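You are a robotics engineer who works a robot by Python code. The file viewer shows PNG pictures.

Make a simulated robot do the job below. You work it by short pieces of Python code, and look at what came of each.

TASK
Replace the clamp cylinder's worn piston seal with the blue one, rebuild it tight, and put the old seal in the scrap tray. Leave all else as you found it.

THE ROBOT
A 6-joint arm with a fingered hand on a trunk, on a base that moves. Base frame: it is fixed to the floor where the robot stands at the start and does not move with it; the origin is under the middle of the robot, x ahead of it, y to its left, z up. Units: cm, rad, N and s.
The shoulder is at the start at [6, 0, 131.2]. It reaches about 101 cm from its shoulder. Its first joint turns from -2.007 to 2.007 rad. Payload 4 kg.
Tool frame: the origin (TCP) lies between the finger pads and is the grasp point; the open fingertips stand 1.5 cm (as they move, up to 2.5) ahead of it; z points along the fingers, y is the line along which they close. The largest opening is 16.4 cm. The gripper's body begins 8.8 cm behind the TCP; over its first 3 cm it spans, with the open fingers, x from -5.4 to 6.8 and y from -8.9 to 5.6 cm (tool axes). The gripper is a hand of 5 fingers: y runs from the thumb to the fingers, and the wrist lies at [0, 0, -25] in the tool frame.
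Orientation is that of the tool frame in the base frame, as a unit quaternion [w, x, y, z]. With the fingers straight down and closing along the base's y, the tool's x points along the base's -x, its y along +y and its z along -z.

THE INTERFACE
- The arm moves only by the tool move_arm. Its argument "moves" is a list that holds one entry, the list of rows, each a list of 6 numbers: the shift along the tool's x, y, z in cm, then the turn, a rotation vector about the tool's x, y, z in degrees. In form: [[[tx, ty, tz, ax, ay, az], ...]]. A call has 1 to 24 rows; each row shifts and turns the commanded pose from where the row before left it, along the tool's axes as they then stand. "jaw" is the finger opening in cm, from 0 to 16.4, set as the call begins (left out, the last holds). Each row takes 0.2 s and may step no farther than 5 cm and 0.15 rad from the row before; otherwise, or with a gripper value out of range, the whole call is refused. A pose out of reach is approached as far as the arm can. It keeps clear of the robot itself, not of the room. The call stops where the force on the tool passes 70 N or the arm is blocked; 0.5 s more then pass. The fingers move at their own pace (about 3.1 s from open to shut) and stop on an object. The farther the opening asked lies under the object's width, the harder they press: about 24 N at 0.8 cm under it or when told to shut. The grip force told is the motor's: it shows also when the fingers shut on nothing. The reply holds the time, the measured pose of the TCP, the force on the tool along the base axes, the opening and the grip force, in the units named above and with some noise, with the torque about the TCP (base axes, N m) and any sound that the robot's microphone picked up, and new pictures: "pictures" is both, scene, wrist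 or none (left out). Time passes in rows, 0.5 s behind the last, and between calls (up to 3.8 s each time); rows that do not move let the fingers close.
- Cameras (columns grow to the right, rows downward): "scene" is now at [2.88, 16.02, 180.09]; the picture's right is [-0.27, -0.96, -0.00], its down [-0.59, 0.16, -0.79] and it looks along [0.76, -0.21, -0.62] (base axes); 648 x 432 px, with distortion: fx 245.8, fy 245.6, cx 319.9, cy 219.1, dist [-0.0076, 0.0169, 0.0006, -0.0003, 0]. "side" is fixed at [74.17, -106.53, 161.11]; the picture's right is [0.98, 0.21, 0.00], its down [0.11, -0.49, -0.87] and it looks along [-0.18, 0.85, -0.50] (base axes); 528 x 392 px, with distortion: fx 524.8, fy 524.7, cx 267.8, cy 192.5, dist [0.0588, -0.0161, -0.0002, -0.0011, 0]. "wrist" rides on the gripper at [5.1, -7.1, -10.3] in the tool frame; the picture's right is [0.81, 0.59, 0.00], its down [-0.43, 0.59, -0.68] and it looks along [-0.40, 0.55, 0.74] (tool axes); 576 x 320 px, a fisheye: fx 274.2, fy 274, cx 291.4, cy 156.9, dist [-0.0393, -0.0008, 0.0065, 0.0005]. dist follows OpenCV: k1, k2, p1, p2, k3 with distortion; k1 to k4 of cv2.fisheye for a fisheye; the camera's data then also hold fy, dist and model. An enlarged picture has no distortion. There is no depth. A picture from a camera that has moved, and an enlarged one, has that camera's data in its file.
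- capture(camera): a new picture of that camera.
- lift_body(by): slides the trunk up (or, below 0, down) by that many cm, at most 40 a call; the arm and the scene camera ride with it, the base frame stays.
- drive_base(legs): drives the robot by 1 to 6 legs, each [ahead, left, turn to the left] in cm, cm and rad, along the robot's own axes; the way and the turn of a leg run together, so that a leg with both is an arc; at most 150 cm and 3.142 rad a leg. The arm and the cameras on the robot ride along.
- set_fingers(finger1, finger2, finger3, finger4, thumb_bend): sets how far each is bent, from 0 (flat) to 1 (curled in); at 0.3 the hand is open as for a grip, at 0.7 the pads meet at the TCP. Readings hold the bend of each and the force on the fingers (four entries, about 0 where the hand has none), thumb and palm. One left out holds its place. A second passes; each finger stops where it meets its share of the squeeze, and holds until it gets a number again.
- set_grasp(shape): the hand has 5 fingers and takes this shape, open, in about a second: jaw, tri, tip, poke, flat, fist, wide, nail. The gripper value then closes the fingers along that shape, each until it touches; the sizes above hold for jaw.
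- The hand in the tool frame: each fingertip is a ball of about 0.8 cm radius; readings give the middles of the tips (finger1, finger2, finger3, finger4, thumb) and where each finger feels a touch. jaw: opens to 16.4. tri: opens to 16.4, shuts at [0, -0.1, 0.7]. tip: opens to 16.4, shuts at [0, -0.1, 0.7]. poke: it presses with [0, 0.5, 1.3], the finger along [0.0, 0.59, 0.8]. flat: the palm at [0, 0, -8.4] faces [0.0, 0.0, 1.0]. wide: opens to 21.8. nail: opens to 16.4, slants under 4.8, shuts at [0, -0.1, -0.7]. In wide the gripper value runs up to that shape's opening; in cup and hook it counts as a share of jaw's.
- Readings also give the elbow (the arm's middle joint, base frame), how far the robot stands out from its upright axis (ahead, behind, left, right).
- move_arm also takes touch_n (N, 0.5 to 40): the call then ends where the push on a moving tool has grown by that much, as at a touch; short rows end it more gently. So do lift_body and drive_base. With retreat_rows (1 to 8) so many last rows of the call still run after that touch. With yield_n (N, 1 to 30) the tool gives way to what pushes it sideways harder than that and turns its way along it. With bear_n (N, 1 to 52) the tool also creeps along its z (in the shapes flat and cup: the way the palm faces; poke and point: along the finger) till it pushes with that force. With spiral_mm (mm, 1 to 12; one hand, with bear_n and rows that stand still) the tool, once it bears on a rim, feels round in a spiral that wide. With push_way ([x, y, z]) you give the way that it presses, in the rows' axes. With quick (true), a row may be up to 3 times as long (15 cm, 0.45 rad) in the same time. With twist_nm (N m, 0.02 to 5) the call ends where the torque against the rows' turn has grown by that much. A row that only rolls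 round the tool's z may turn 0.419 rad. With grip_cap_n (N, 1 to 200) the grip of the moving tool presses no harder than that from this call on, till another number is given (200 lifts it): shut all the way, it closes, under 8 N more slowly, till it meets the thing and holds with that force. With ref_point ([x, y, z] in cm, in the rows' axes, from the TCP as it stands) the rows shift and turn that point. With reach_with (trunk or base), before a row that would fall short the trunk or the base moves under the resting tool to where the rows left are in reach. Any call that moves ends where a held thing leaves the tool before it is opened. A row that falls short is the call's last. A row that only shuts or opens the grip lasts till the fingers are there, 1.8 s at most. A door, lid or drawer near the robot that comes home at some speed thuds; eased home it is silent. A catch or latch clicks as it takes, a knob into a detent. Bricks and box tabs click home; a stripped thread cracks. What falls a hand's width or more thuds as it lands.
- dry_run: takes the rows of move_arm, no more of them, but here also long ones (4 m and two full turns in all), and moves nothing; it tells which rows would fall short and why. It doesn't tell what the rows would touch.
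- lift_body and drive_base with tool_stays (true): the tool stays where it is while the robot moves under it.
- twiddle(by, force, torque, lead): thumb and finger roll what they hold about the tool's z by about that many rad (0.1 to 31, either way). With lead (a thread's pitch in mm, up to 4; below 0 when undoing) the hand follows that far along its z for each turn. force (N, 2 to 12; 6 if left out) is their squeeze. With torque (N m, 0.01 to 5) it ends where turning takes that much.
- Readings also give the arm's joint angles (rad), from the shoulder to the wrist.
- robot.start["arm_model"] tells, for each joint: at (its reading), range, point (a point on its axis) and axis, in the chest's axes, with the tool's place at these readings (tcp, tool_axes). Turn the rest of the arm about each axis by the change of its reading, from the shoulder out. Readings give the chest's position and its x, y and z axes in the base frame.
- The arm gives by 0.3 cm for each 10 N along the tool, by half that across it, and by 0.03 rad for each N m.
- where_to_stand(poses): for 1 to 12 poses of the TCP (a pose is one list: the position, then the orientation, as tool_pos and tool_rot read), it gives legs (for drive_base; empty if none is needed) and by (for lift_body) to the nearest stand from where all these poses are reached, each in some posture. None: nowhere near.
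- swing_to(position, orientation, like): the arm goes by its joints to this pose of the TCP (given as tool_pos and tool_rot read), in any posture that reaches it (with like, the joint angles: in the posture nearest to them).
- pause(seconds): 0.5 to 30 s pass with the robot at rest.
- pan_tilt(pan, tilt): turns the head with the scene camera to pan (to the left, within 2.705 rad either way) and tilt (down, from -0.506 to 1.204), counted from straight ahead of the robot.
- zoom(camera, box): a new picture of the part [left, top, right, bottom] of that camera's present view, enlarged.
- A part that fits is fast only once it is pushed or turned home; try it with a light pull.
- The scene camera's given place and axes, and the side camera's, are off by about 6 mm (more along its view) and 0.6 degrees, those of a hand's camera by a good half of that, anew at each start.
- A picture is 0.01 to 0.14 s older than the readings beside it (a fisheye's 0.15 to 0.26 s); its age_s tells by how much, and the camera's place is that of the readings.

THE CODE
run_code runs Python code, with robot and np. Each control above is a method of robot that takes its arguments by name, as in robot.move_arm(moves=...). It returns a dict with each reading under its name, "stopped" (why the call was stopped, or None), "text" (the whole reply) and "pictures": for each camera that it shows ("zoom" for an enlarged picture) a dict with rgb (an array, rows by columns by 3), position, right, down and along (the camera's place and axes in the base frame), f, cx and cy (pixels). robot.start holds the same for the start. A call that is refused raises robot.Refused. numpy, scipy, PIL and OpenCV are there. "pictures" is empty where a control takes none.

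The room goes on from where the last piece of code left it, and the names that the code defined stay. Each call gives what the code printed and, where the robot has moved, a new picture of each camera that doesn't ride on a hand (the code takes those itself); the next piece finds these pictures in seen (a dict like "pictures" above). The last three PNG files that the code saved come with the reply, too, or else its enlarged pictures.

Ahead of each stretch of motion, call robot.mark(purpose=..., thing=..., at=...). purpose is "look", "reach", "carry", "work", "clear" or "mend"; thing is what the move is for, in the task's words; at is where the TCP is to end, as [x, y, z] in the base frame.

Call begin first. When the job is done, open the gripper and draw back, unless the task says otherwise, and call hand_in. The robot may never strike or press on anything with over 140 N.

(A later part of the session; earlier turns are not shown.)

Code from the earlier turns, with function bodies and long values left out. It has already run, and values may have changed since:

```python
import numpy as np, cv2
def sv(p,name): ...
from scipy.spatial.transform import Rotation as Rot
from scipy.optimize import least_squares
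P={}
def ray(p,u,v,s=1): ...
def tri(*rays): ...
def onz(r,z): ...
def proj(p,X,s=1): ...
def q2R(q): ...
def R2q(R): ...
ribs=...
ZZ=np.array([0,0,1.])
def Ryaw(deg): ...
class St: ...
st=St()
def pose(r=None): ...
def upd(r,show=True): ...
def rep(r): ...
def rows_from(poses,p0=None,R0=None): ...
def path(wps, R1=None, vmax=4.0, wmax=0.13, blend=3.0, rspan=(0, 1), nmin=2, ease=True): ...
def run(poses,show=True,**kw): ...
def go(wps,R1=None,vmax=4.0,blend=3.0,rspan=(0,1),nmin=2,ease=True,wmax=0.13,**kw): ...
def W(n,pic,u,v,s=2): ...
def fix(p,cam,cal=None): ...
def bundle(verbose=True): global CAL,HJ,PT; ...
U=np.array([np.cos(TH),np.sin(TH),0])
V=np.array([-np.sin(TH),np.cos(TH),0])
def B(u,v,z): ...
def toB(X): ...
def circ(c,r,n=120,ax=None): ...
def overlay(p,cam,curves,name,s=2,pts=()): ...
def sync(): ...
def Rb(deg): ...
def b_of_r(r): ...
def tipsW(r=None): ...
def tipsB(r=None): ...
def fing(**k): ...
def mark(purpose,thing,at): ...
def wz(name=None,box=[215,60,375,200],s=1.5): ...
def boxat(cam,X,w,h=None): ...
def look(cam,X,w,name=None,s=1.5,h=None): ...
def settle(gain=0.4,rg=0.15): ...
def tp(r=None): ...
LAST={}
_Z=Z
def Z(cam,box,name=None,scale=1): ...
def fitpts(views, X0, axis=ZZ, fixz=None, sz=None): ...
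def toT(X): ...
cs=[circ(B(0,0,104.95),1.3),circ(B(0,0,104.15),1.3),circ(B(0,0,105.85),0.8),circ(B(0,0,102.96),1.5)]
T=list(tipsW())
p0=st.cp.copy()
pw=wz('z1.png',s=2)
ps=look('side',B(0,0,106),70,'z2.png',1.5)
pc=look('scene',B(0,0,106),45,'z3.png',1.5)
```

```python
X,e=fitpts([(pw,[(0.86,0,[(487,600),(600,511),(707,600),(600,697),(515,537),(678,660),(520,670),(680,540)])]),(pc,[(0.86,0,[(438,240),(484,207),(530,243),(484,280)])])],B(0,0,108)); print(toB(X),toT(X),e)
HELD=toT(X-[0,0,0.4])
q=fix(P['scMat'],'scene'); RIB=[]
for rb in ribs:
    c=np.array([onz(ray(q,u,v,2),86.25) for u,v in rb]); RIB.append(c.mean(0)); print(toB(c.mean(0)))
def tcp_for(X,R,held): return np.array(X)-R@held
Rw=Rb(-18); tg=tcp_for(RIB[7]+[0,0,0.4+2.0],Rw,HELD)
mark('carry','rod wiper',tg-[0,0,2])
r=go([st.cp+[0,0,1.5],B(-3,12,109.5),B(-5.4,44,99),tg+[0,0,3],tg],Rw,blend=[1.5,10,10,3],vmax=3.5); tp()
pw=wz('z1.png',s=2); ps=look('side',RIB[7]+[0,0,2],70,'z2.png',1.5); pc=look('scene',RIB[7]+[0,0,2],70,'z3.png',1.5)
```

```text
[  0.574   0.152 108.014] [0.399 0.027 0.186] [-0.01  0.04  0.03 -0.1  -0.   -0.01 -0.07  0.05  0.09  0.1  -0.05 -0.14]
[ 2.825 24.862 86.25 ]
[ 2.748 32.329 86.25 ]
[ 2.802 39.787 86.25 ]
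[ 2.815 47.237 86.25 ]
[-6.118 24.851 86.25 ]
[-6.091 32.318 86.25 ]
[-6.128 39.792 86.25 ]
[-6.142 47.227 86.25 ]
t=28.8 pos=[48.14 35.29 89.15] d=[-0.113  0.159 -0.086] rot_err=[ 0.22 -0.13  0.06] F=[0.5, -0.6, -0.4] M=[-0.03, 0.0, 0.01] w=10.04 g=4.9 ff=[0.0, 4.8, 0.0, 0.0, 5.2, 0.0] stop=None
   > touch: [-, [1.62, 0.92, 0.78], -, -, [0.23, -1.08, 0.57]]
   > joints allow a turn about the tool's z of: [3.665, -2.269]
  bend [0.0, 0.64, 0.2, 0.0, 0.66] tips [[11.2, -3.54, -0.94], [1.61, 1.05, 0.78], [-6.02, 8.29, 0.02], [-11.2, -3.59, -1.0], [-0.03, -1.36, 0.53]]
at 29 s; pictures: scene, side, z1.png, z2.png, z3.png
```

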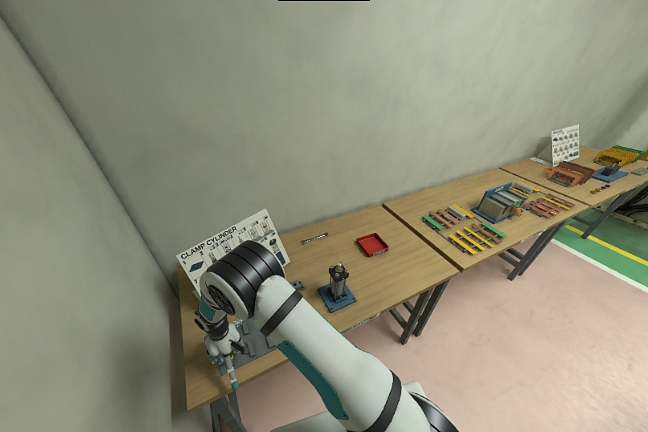

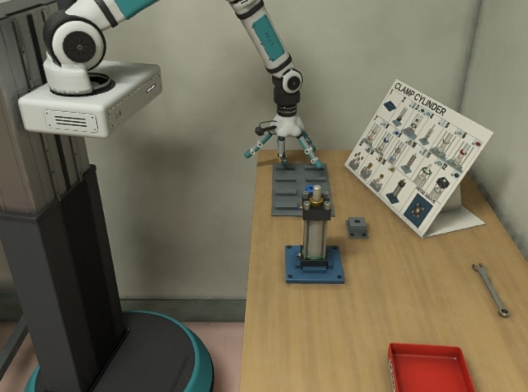

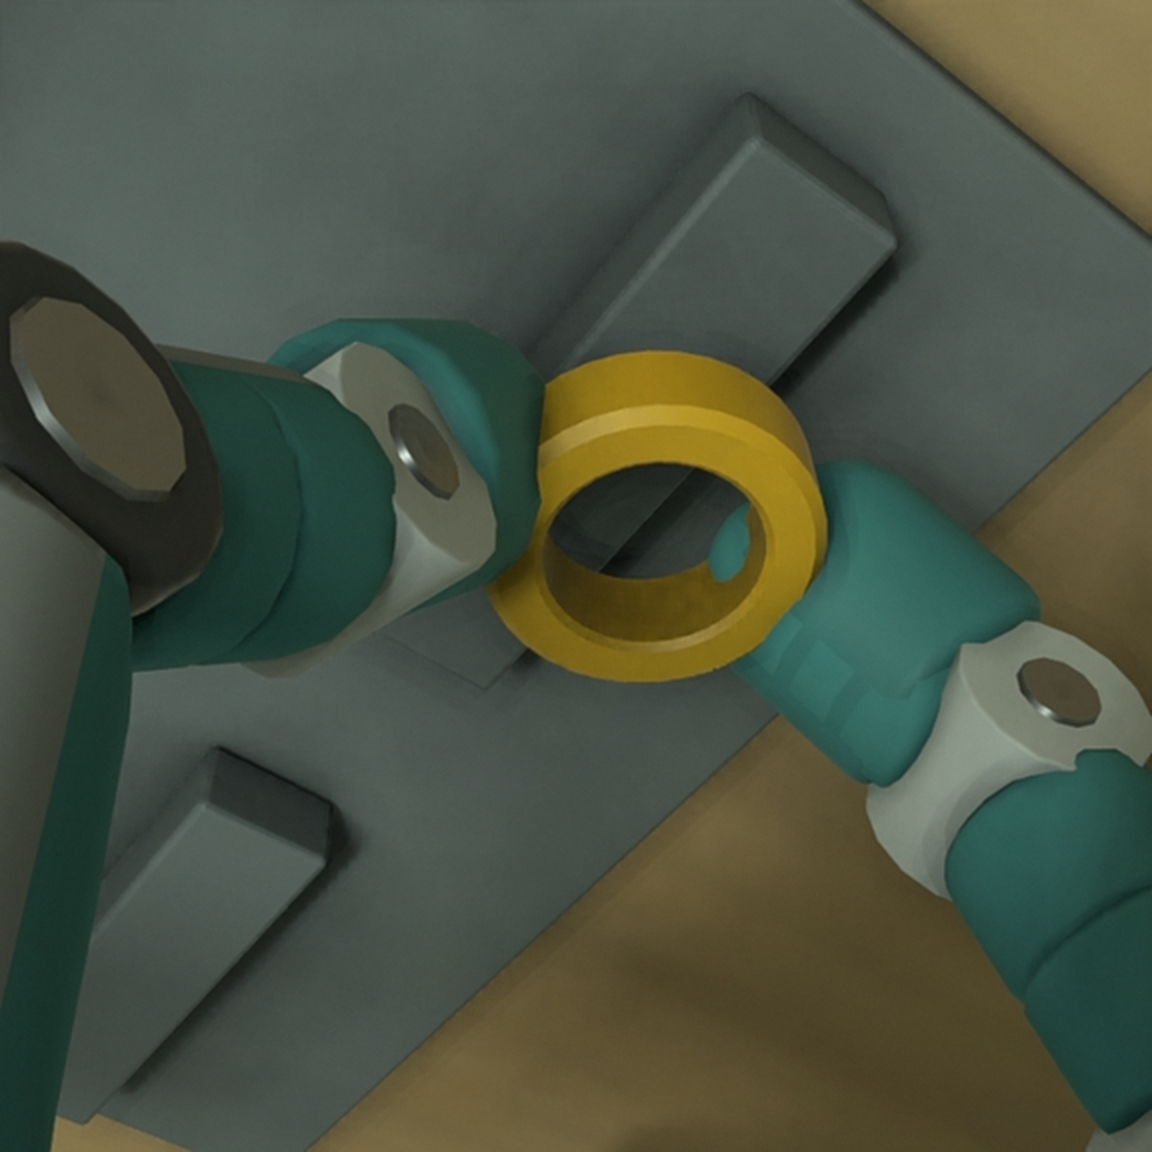

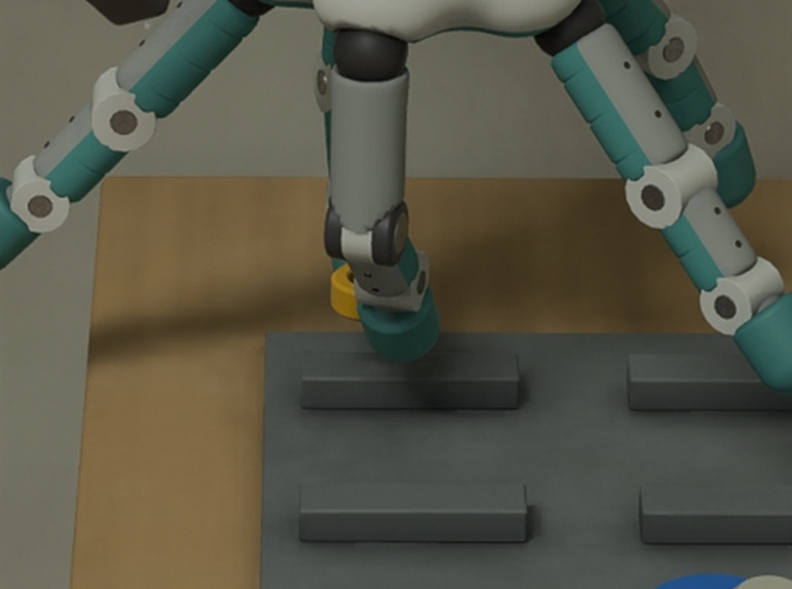

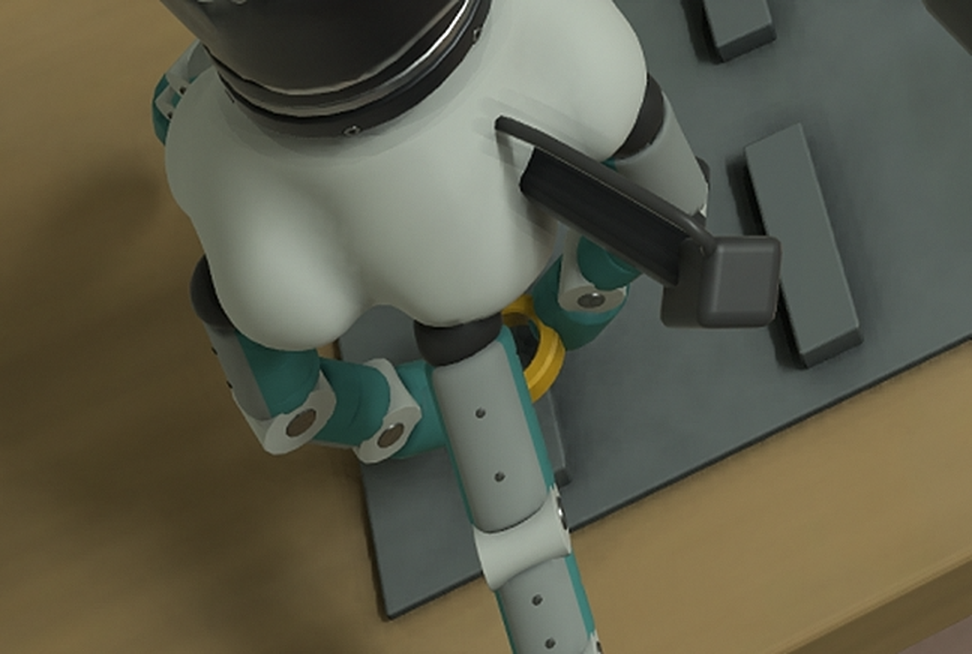

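```python
qw=fix(pw,'wrist'); qs=fix(ps,'side')
for a,b in [((754,143),(301,381)),((484,688),(517,353)),((203,800),(630,383))]:
    X,e=tri(ray(qw,*a,2),ray(qs,*b,1.5)); print(toB(X),e)
for a in [(754,143),(896,243),(484,688),(203,800),(324,862)]: print([toB(onz(ray(qw,*a,2),z)) for z in (86.25,)])
X,e=fitpts([(pw,[(0.86,0,[(543,555),(660,463),(766,545),(650,643),(575,492),(735,612),(570,612),(740,490)])])],tipsW()[1],fixz=89.0,sz=0.1); print(toB(X),toT(X),e)
```

```text
[-8.863 46.882 86.007] [0.13, 0.13]
[-2.975 48.28  86.211] [0.1, 0.1]
[ 0.089 46.753 86.147] [0.15, 0.15]
[array([-8.8  , 46.836, 86.25 ])]
[array([-8.842, 48.33 , 86.25 ])]
[array([-2.884, 48.324, 86.25 ])]
[array([ 0.18 , 46.801, 86.25 ])]
[array([ 0.223, 48.33 , 86.25 ])]
[-6.623 47.44  88.871] [ 0.794 -0.067  0.277] [ 0.    0.02  0.01  0.01  0.01  0.01  0.01 -0.   -0.03]
at 29 s; pictures: none, as the robot has not moved
```

```python
settle()
tg=st.cp+0.12*V+0.3*U+[0,0,-2.1]
mark('carry','rod wiper',tg)
r=go([st.cp+0.12*V+0.3*U+[0,0,-1.2],tg],vmax=0.3,blend=0.5,ease=False,touch_n=2); tp()
pw=wz('z1.png',s=1.5); ps=look('side',RIB[7]+[0,0,2],70,'z2.png',1.5)
```

```text
t=31.2 pos=[48.44 35.45 87.12] d=[-0.038  0.078  0.019] rot_err=[ 0.19 -0.11  0.05] F=[-0.9, 1.2, 0.9] M=[0.03, 0.01, -0.02] w=10.08 g=4.2 ff=[0.0, 4.3, 0.0, 0.0, 2.6, 0.0] stop=stopped in row 8: the force on the tool changed by as much as was asked; the commanded pose now lies on the row's line, as far along as the tool got
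   > touch: [-, [1.39, 0.63, 0.82], -, -, [0.18, -0.52, 0.7]]
   > joints allow a turn about the tool's z of: [3.665, -2.269]
   > stopped in row 8: the force on the tool changed by as much as was asked; the commanded pose now lies on the row's line, as far along as the tool got
  bend [0.0, 0.66, 0.2, 0.0, 0.67] tips [[11.2, -3.54, -0.94], [1.36, 1.08, 0.77], [-6.02, 8.29, 0.02], [-11.2, -3.59, -1.0], [-0.01, -1.1, 0.49]]
at 31 s; pictures: scene, side, z1.png, z2.png
```

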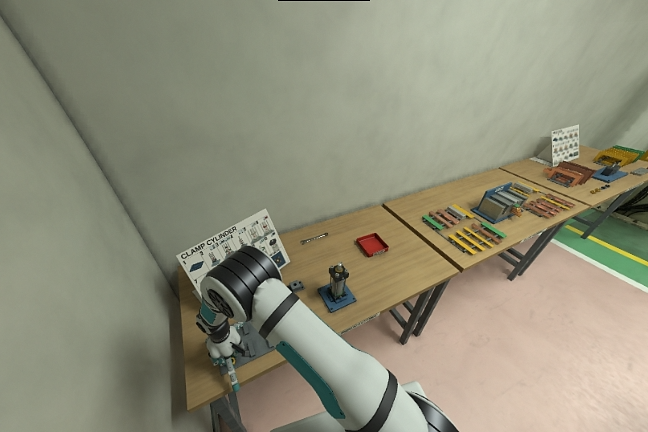

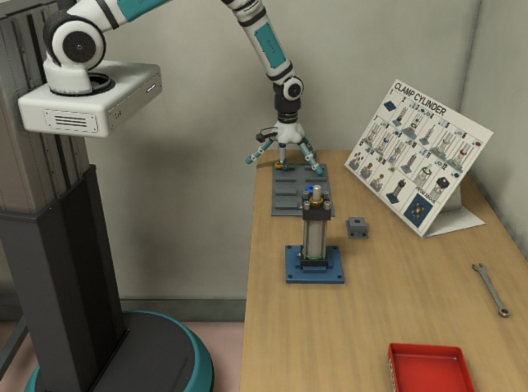

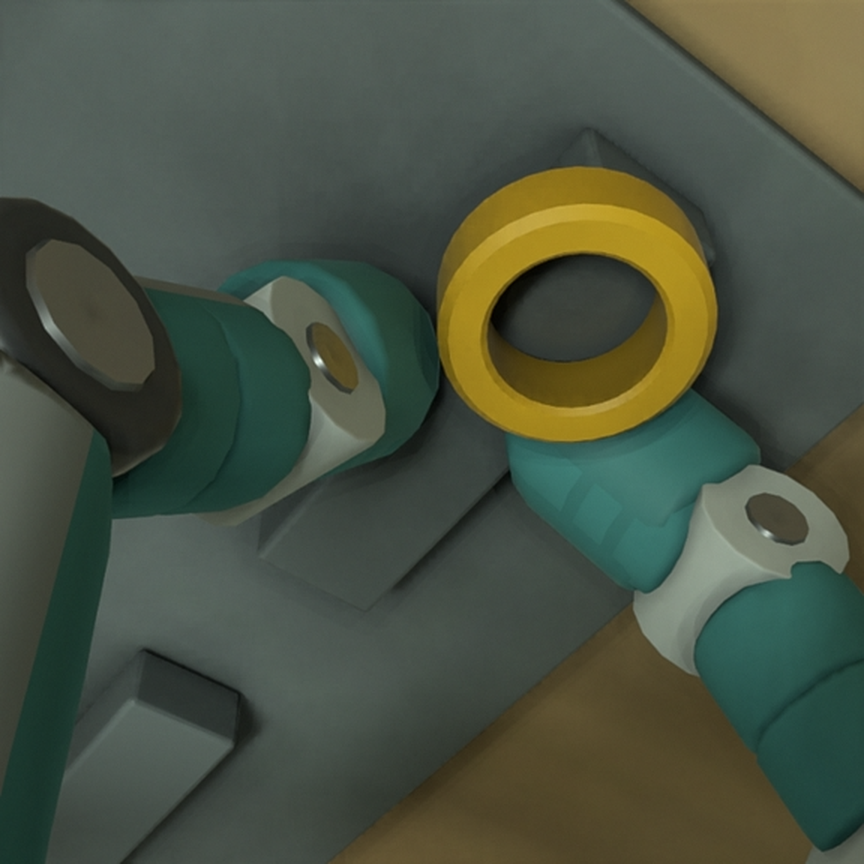

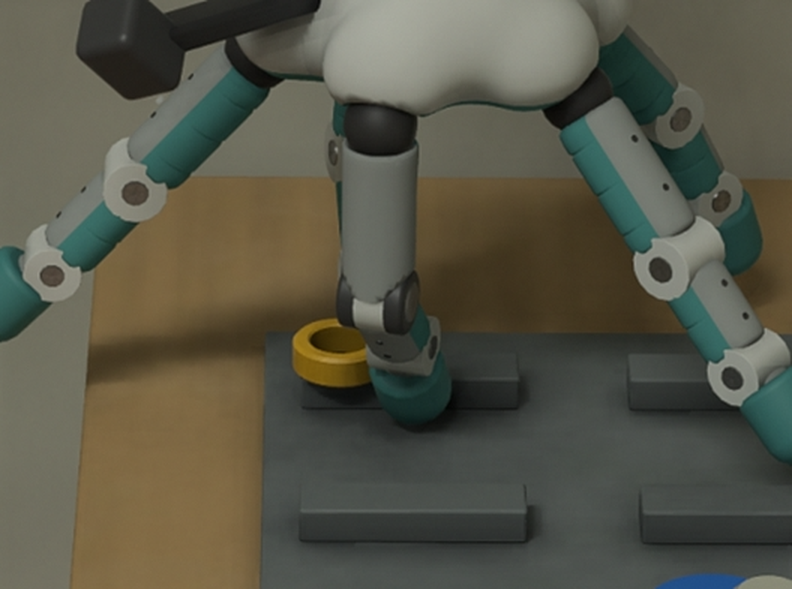

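```python
mark('clear','rod wiper',st.cp)
fing(finger2=0.56,thumb_bend=0.56)
pw=wz('z1.png',s=1.5); ps=look('side',RIB[7]+[0,0,2],70,'z2.png',1.5)
```

```text
t=32.5 pos=[48.49 35.42 87.11] d=[ 0.05 -0.03 -0.01] rot_err=[ 0.19 -0.11  0.05] F=[0.7, -0.4, 0.1] M=[0.01, -0.01, 0.01] w=9.83 g=0.1 ff=[0.0, 0.0, 0.0, 0.0, 0.1, 0.0] stop=None
   > mean force: [-0.22, 0.28, 0.0]
  bend [0.0, 0.57, 0.2, 0.0, 0.56] tips [[11.2, -3.54, -0.94], [2.1, 2.93, 0.72], [-6.02, 8.29, 0.02], [-11.2, -3.59, -1.0], [-0.03, -3.6, 0.6]]
at 32 s; pictures: scene, side, z1.png, z2.png
```

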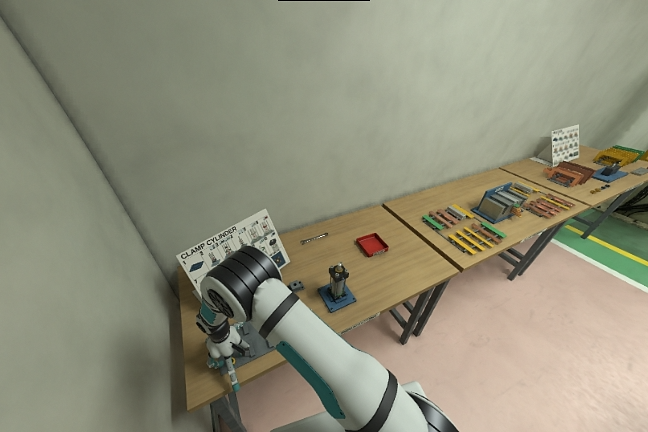

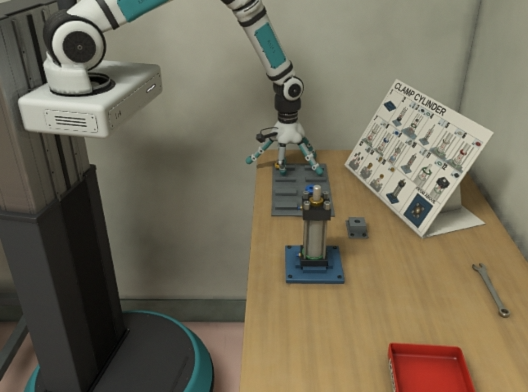

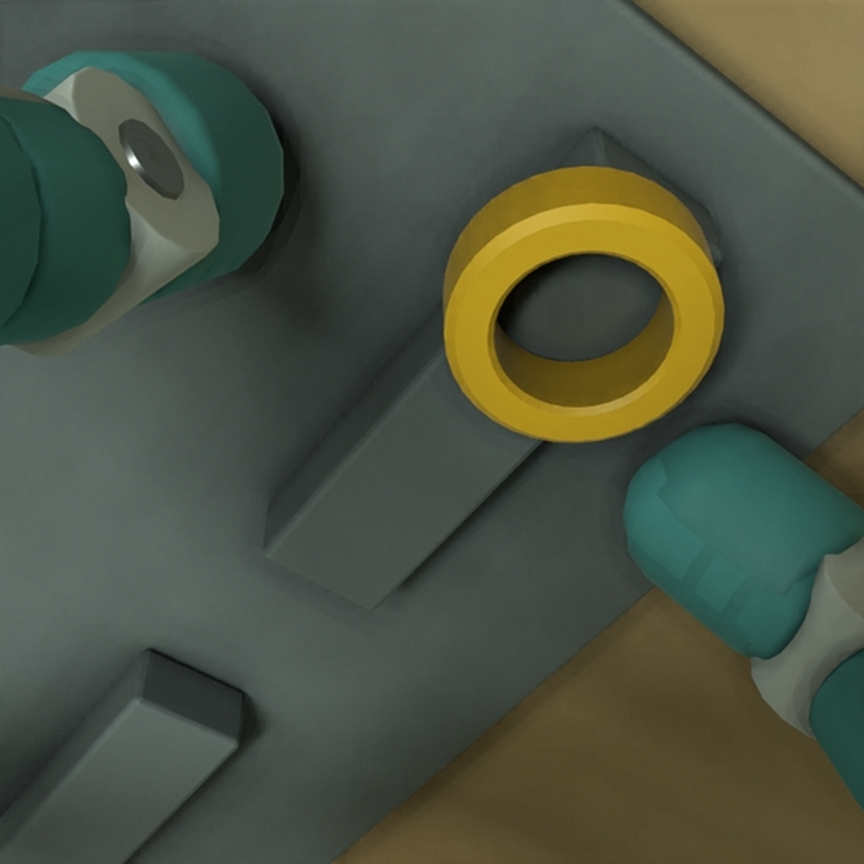

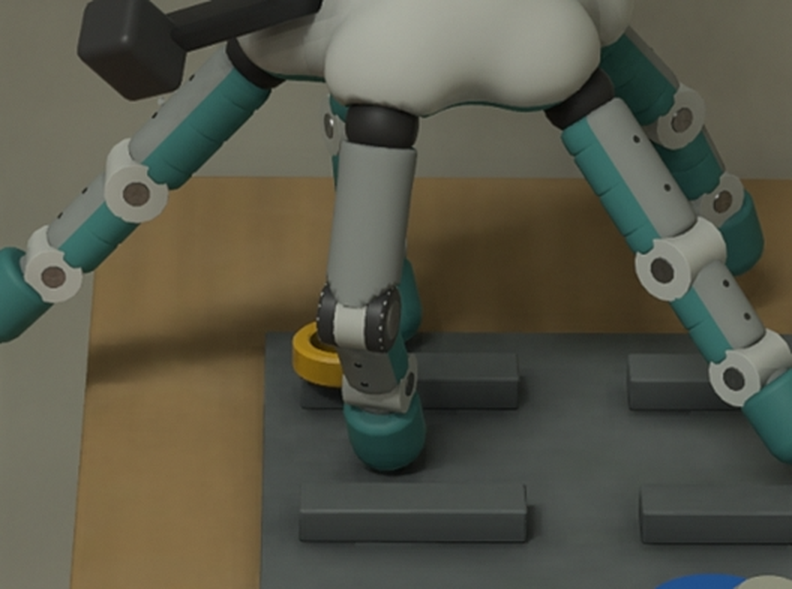

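```python
X,e=fitpts([(pw,[(0.86,0,[(492,330),(586,253),(676,322),(582,408)])]),(ps,[(0.86,0,[(307,340),(330,352)])])],B(-7.7,47.5,87.1)); print('wiper',toB(X),e)
WIPER=X.copy()
qw=fix(pw,'wrist')
for a in [(264,549),(372,610),(138,699),(239,741)]: print(toB(onz(ray(qw,*a,1.5),86.2)))
NUT={k:B(2.155*a,2.155*b,103.38) for k,(a,b) in {'--':(-1,-1),'+-':(1,-1),'-+':(-1,1),'++':(1,1)}.items()}
tg=NUT['-+']+[0,0,0.32]
mark('reach','first tie-rod nut',tg)
settle()
r=go([st.cp+[0,0,12],B(-3,16,110),tg+[0,0,5.5],tg+[0,0,2.0]],Rb(-27),blend=[8,8,2.5],vmax=3.8,jaw=2.6); tp(); print(r['shape'],tipsB())
pw=wz('z1.png',s=1.5); pc=look('scene',B(0,0,104),50,'z2.png',1.5)
```

```text
wiper [-7.875 47.384 87.044] [-0.02  0.07  0.03 -0.05 -0.1  -0.04]
[-3.042 46.758 86.2  ]
[-2.979 48.331 86.2  ]
[ 0.129 46.817 86.2  ]
[ 0.066 48.298 86.2  ]
t=36.7 pos=[ 60.79  -8.17 105.72] d=[0.114 0.023 0.02 ] rot_err=[ 0.07 -0.36  0.31] F=[0.2, -0.9, 0.0] M=[0.02, -0.01, -0.01] w=2.53 g=0.0 ff=[0.1, 0.0, 0.0, 0.0, 0.0, 0.1] stop=None
   > joints allow a turn about the tool's z of: [4.363, -1.571]
  bend [0.0, 0.64, 0.64, 0.0, 0.64] tips [[11.06, -3.59, -0.82], [1.26, 1.73, 0.69], [-1.19, 1.7, 0.69], [-11.23, -3.71, -1.14], [-0.02, -2.12, 0.72]]
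tip [[-13.537   3.915 106.467]
 [ -2.383   4.267 105.028]
 [ -0.207   3.14  105.042]
 [  6.322  -6.203 106.913]
 [ -2.968   0.252 104.994]]
at 37 s; pictures: scene, side, z1.png, z2.png
```

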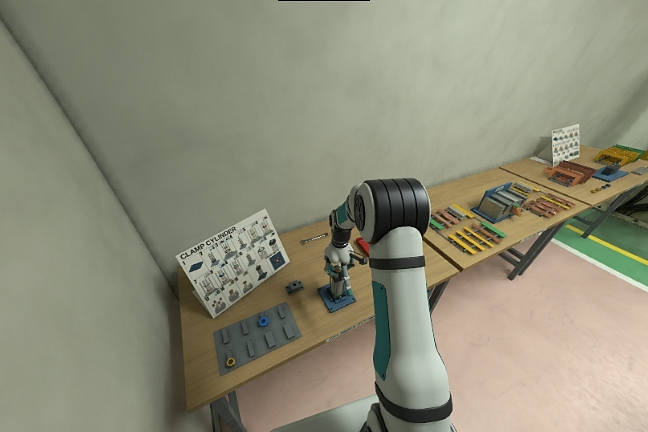

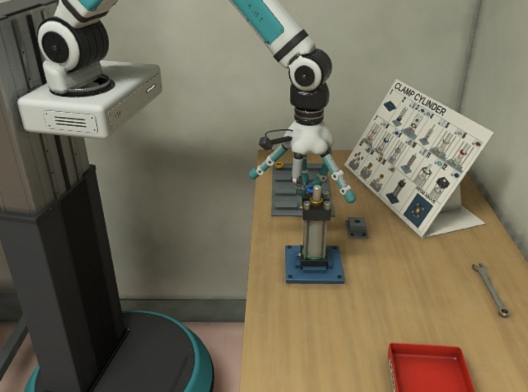

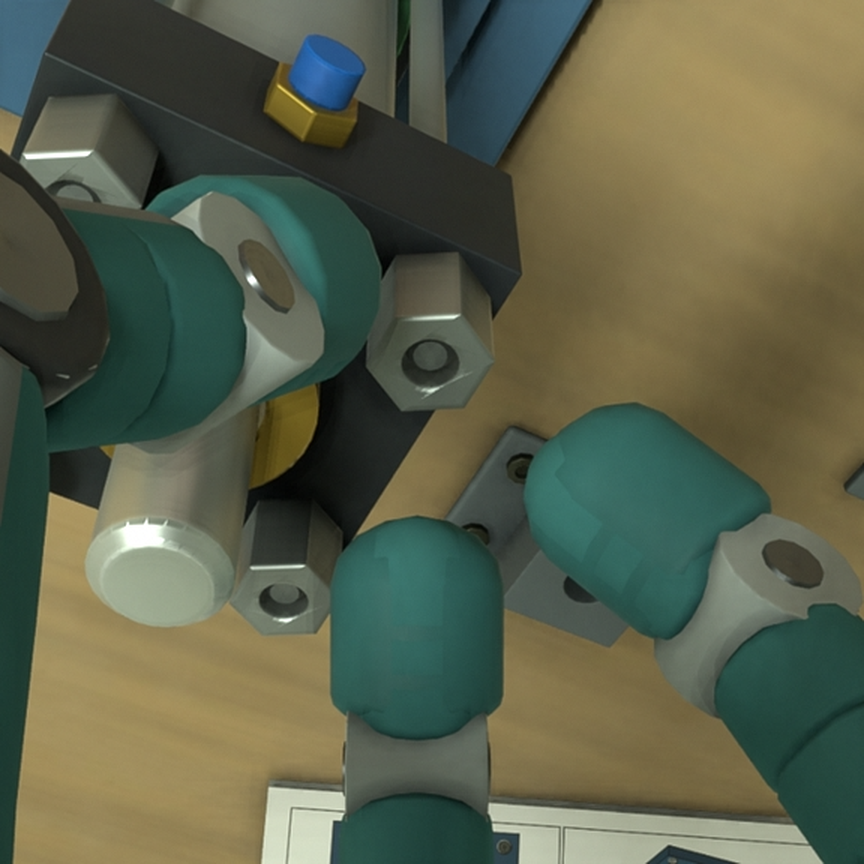

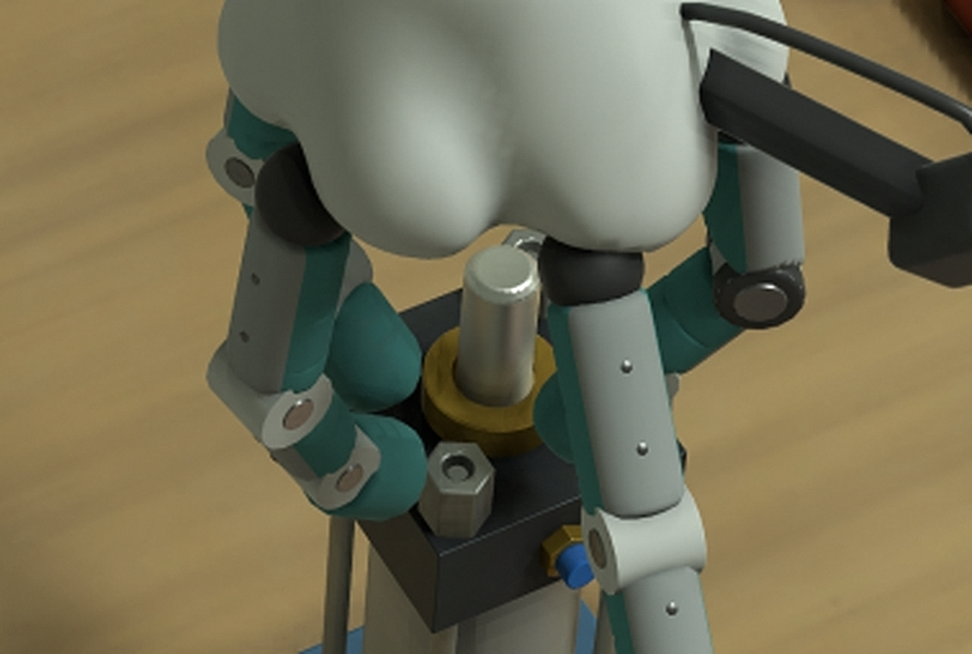

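```python
qw=fix(pw,'wrist')
Xn=onz(ray(qw,430,362,1.5),103.38); print(toB(Xn),toB(onz(ray(qw,283,600,1.5),103.38)),toB(onz(ray(qw,160,582,1.5),106.07)))
settle()
tg=(Xn+NUT['-+'])/2+[0,0,0.35]
r=go([tg],Rb(-27),vmax=0.8); print(tipsB())
mark('work','first tie-rod nut',tg)
r=upd(robot.twiddle(by=-1.0,force=6,lead=-1.0)); tp(); print(r['joint angles'])
pw=wz('z1.png',s=1.5); pc=look('scene',B(0,0,104),50,'z2.png',1.5)
```

```text
[ -1.947   2.255 103.38 ] [  2.394   2.264 103.38 ] [  0.3     0.132 106.07 ]
t=37.8 pos=[ 60.72  -8.13 103.72] d=[-0.048 -0.006 -0.01 ] rot_err=[ 0.07 -0.36  0.31] F=[-0.3, 0.9, 0.6] M=[0.0, 0.02, -0.01] w=2.53 g=0.0 ff=[0.0, 0.0, 0.0, 0.0, 0.1, 0.1] stop=None
   > joints allow a turn about the tool's z of: [4.363, -1.571]
[[-13.598   3.968 104.467]
 [ -2.443   4.32  103.028]
 [ -0.268   3.193 103.042]
 [  6.261  -6.15  104.913]
 [ -3.029   0.305 102.994]]
t=51.4 pos=[ 61.01  -8.28 103.95] d=[ 0.242 -0.156  0.22 ] rot_err=[ 0.51 -0.53 18.01] F=[1.3, 0.0, 0.0] M=[-0.01, -0.02, -0.06] w=0.55 g=1.3 ff=[0.1, 3.1, 1.0, 0.0, 2.9, 0.0] stop=None
   > mean force: [0.92, 0.5, 0.52]
   > touch: [-, [0.54, 0.51, 0.66], [-0.1, 0.53, 0.55], -, [-0.01, -0.64, 0.8]]
   > fingers rolled: -0.995
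   > strokes: 2
  bend [0.1, 0.67, 0.69, 0.12, 0.69] tips [[10.82, -3.48, -0.59], [0.6, 1.2, 0.73], [-0.62, 0.74, 0.58], [-10.65, -3.47, -0.56], [-0.01, -1.21, 0.68]]
[0.154, 0.674, 0.0, 1.728, 0.017, 0.733, -1.778]
at 51 s; pictures: scene, side, z1.png, z2.png
```

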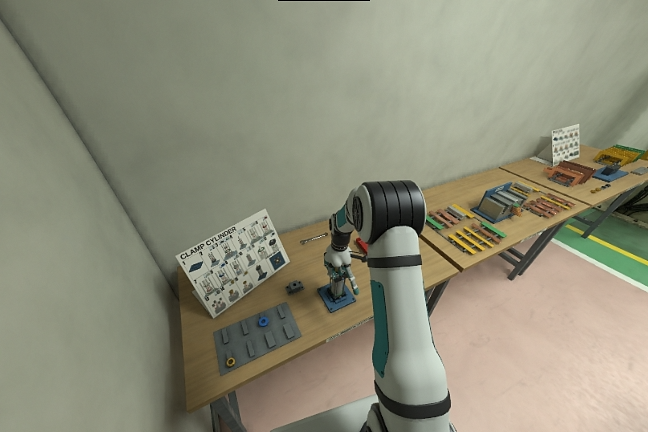

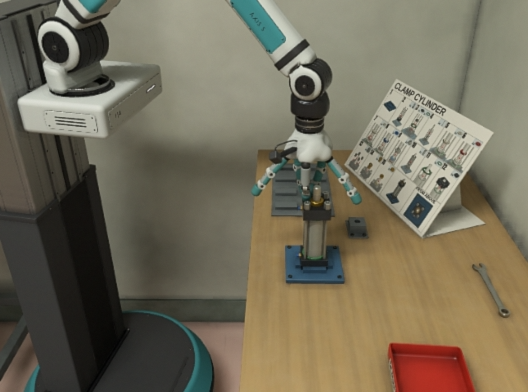

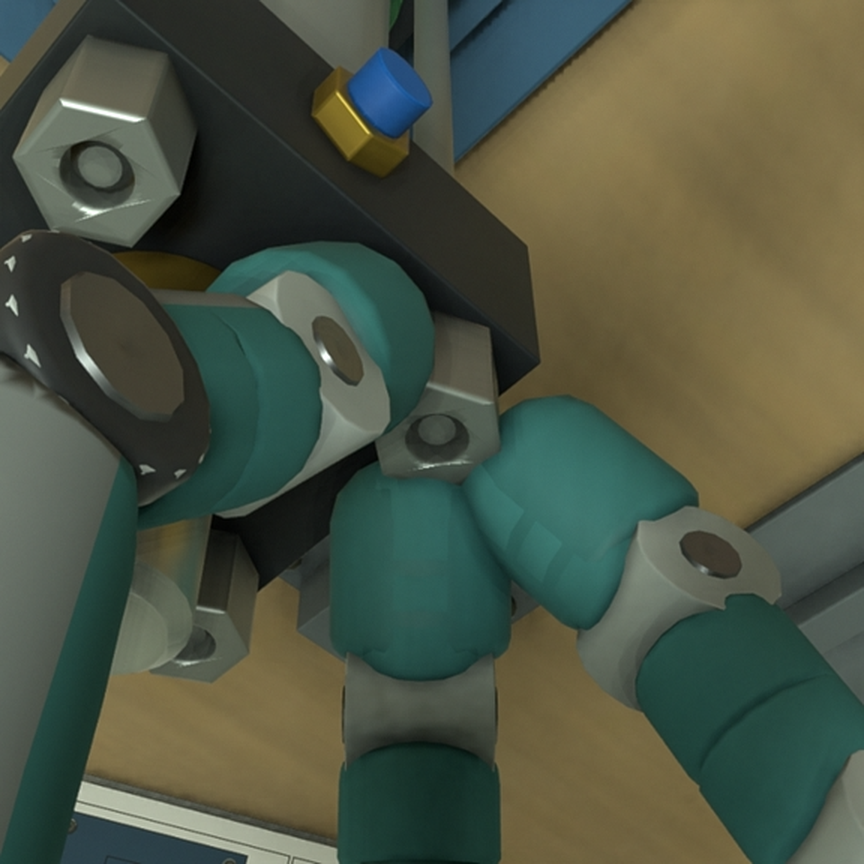

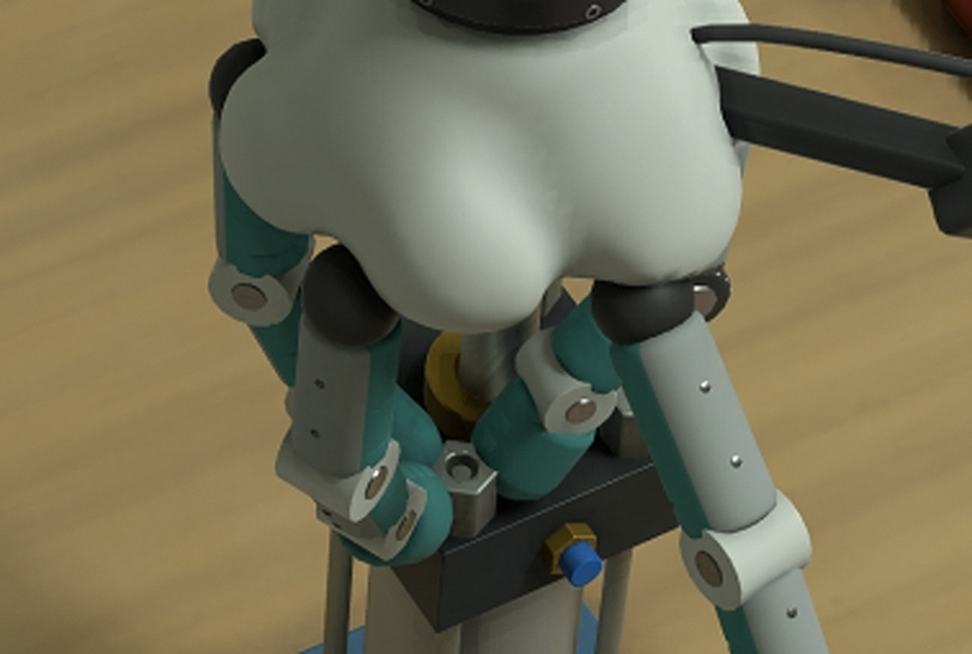

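```python
r=upd(robot.twiddle(by=-2.62,force=8,lead=-1.0)); tp(); print(r['joint angles'])
pw=wz('z1.png',s=1.5); pc=look('scene',B(0,0,104),50,'z2.png',1.5); ps=look('side',B(0,0,104),70,'z3.png',1.5)
```

```text
t=86.6 pos=[ 60.85  -8.22 105.57] d=[ 0.082 -0.096  1.84 ] rot_err=[-0.16 -1.16 39.84] F=[-0.7, 1.0, 0.6] M=[0.0, 0.01, 0.03] w=0.0 g=18.1 ff=[0.0, 0.0, 0.0, 0.0, 0.1, 0.0] stop=the grip shut on nothing
   > mean force: [0.26, -0.01, -0.13]
   > fingers rolled: -1.745
   > strokes: 3
   > stopped: the grip shut on nothing
  bend [0.2, 0.7, 0.67, 0.28, 0.7] tips [[9.73, -3.21, 0.17], [0.53, 0.38, 0.65], [-0.51, 0.34, 1.09], [-8.93, -2.91, 0.53], [-0.01, -0.52, 0.58]]
[0.154, 0.635, 0.0, 1.747, 0.012, 0.738, -2.155]
at 87 s; pictures: scene, side, z1.png, z2.png, z3.png
```

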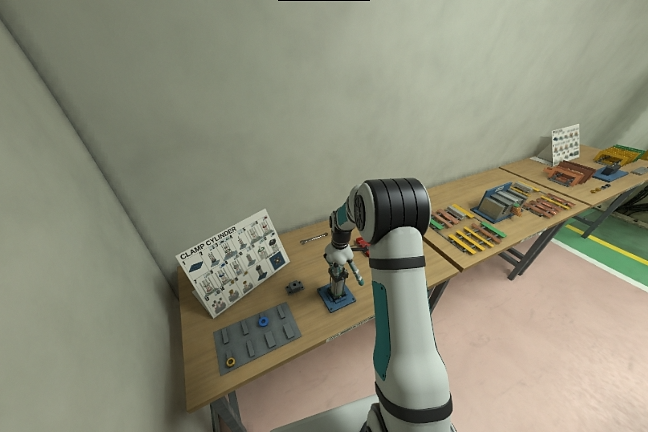

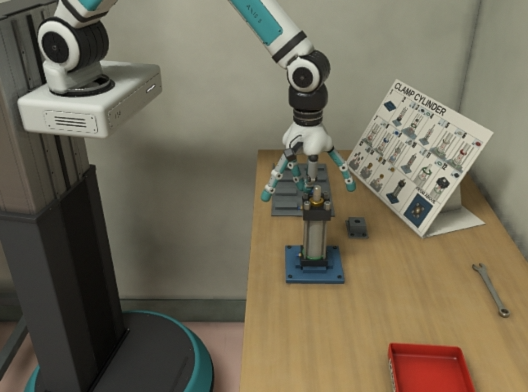

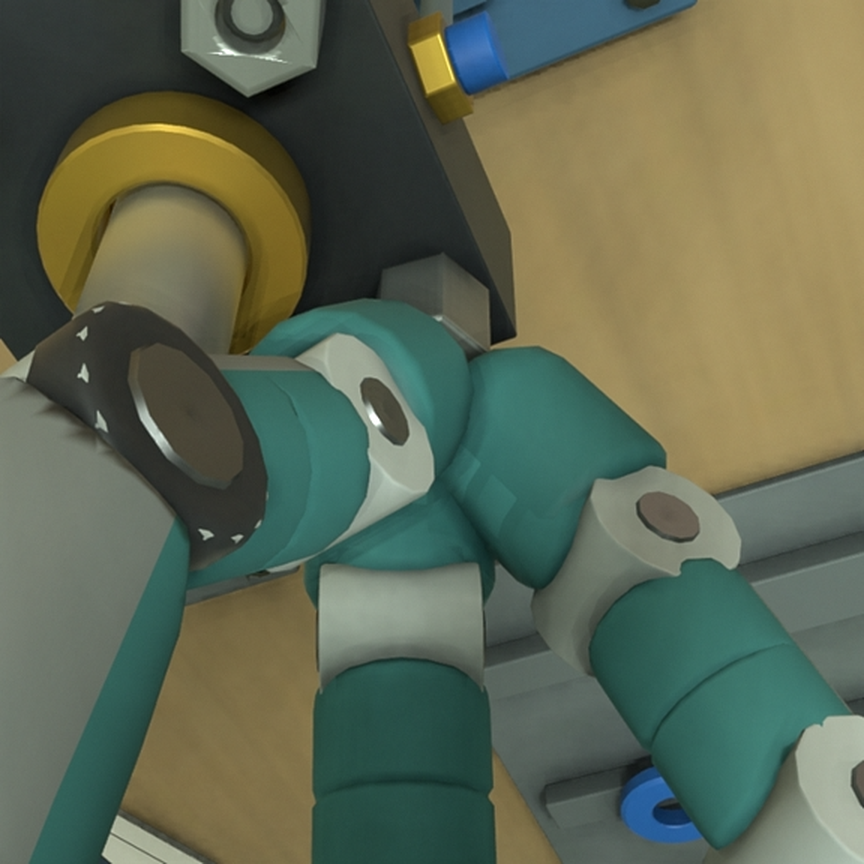

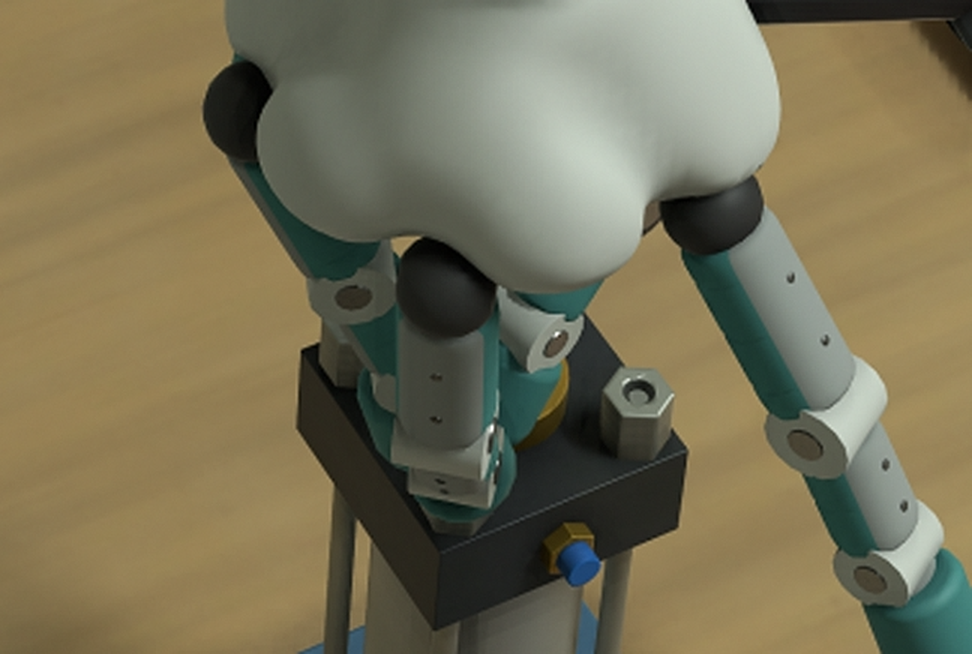

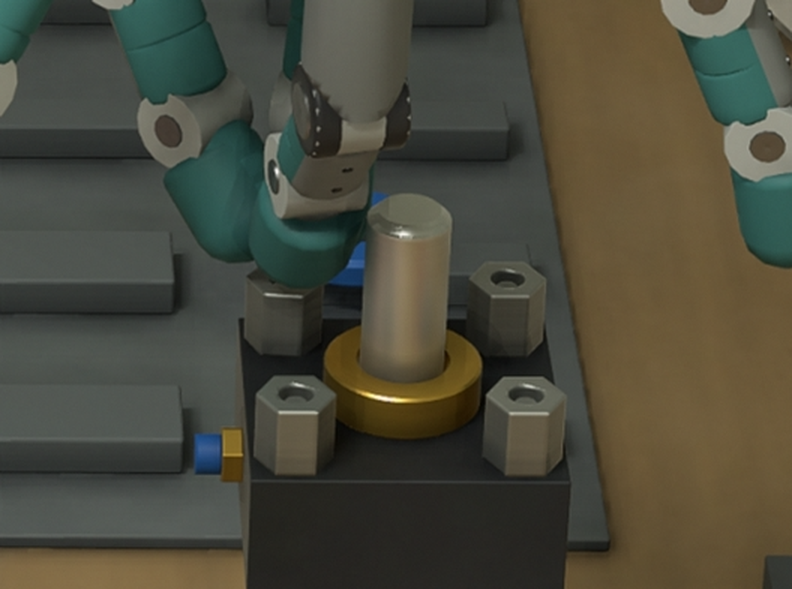

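```python
sync()
NUT={k:v+0.17*U+0.08*V for k,v in NUT.items()}
tg=NUT['-+']+[0,0,0.32]
mark('mend','first tie-rod nut',tg)
r=go([st.cp+[0,0,0.1],tg+[0,0,1.7]],Rb(-20),jaw=2.5,nmin=4,wmax=0.145,grip_cap_n=200)
r=go([tg],Rb(-53),vmax=0.8,wmax=0.145); print(tipsB())
def hold(n): return [(st.cp.copy(),st.cR.copy())]*n
r=run(hold(3),jaw=0); tp()
pw=wz('z1.png',s=1.5)
mark('work','first tie-rod nut',tg)
def turnposes(deg,n,dz=0):
    return [(st.cp+[0,0,dz*(i+1)/n],Rot.from_euler('z',deg*(i+1)/n,degrees=True).as_matrix()@st.cR) for i in range(n)]
r=run(turnposes(25,4)+[turnposes(25,4)[-1]]*2); tp()
pw=wz('z2.png',s=1.5)
```

```text
t=88.4 pos=[ 60.79  -7.99 105.37] d=[-0.036  0.091 -0.03 ] rot_err=[0.01 0.11 0.11] F=[0.2, 0.4, 0.5] M=[0.05, -0.01, -0.01] w=2.62 g=0.0 ff=[0.1, 0.1, 0.1, 0.0, 0.1, 0.0] stop=None
   > joints allow a turn about the tool's z of: [4.538, -1.396]
t=90.3 pos=[ 60.75  -7.94 103.68] d=[-0.076  0.141 -0.02 ] rot_err=[0.34 0.24 0.02] F=[-1.7, 0.7, 1.5] M=[-0.01, -0.04, 0.05] w=2.6 g=0.1 ff=[0.1, 0.1, 2.0, 0.1, 0.1, 0.1] stop=None
   > touch: [-, -, [-2.18, 2.79, 0.09], -, -]
   > joints allow a turn about the tool's z of: [4.014, -1.92]
[[-11.712   9.144 104.873]
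 [ -1.367   4.398 103.121]
 [ -0.222   2.531 103.136]
 [  1.852  -8.894 104.704]
 [ -3.691   1.169 103.047]]
t=92.0 pos=[ 60.74  -7.85 103.74] d=[-0.086  0.231  0.04 ] rot_err=[ 0.44  0.2  -0.09] F=[-4.0, 2.2, 3.5] M=[0.01, -0.05, 0.0] w=0.54 g=19.3 ff=[0.1, 5.2, 7.5, 0.1, 11.2, 0.0] stop=None
   > mean force: [-2.08, 0.77, 3.79]
   > touch: [-, [0.07, 0.32, 0.69], [-0.48, 0.49, 1.17], -, [0.02, -0.85, 0.61]]
   > joints allow a turn about the tool's z of: [4.014, -1.92]
  bend [0.11, 0.72, 0.7, 0.11, 0.68] tips [[10.68, -3.48, -0.61], [0.4, 0.31, 0.49], [-0.33, 0.74, 0.62], [-10.71, -3.49, -0.55], [-0.03, -0.92, 0.6]]
t=93.1 pos=[ 60.77  -7.83 103.57] d=[-0.056  0.251 -0.13 ] rot_err=[  0.28   0.31 -20.49] F=[-0.5, 2.5, 1.8] M=[0.09, -0.04, -0.02] w=0.0 g=20.7 ff=[0.0, 0.0, 0.0, 0.0, 0.1, 0.0] stop=stopped in row 3: the held thing left the tool; the commanded pose is now the measured one
   > joints allow a turn about the tool's z of: [4.014, -1.92]
   > stopped in row 3: the held thing left the tool; the commanded pose is now the measured one
  bend [0.0, 0.67, 0.66, 0.0, 0.7] tips [[11.18, -3.62, -0.96], [0.4, 0.51, 1.06], [-0.51, 0.69, 1.18], [-11.17, -3.55, -0.99], [-0.01, -0.48, 0.67]]
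at 94 s; pictures: scene, side, z1.png, z2.png
```

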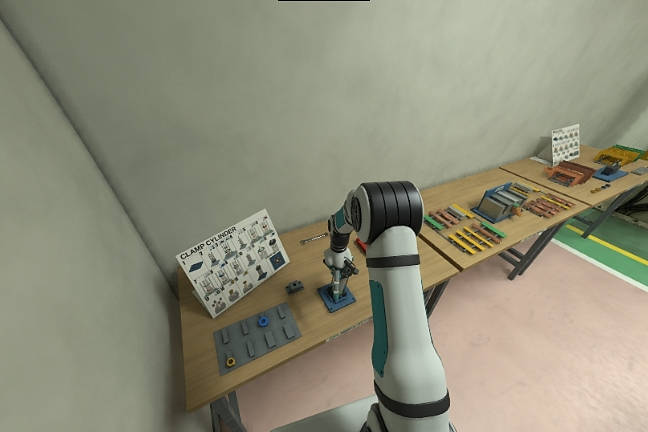

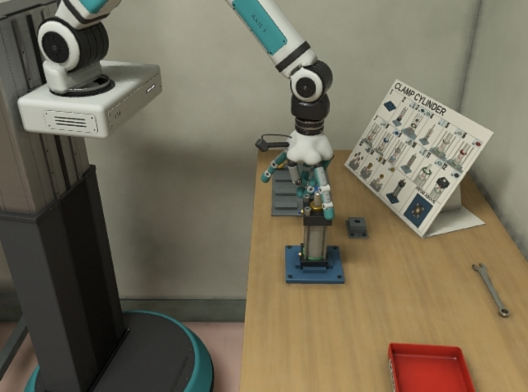

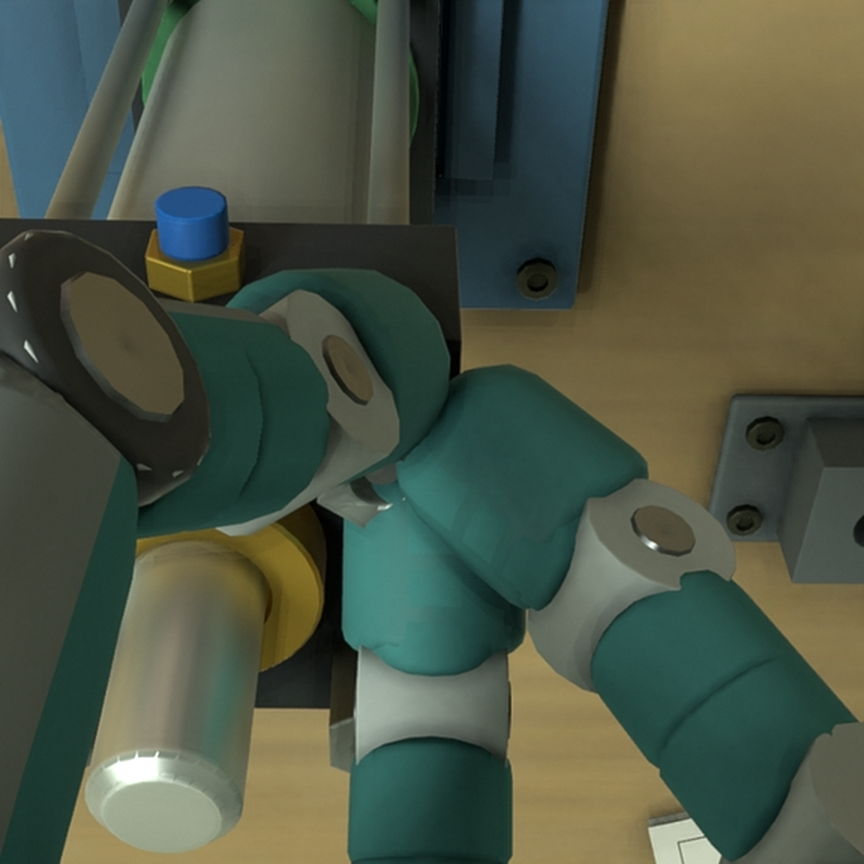

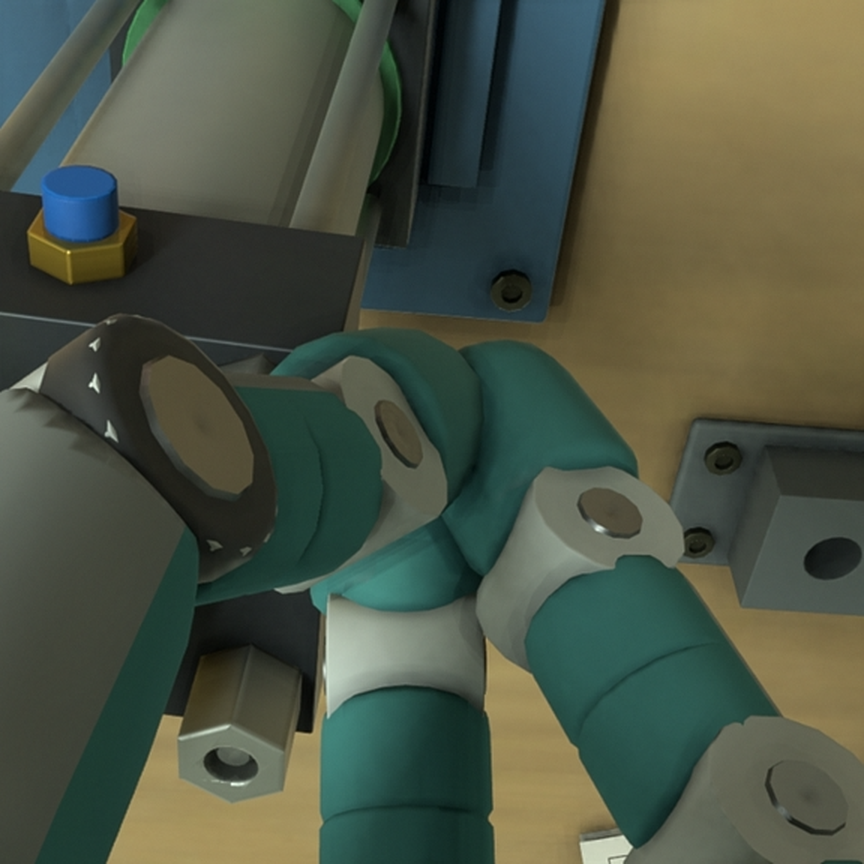

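```python
ps=look('side',B(0,0,97),170,'z1.png',2); pc=look('scene',B(0,0,98),100,'z2.png',1.5)
overlay(ps,'side',[circ(B(0,0,105.85),0.8),circ(B(0,0,88.9),2.65)],'z1.png',pts=[B(a*2.95,b*2.95,z) for a in(-1,1) for b in (-1,1) for z in(101.97,88.5)])
```

```text
at 100 s; pictures: z2.png, z1.png
```

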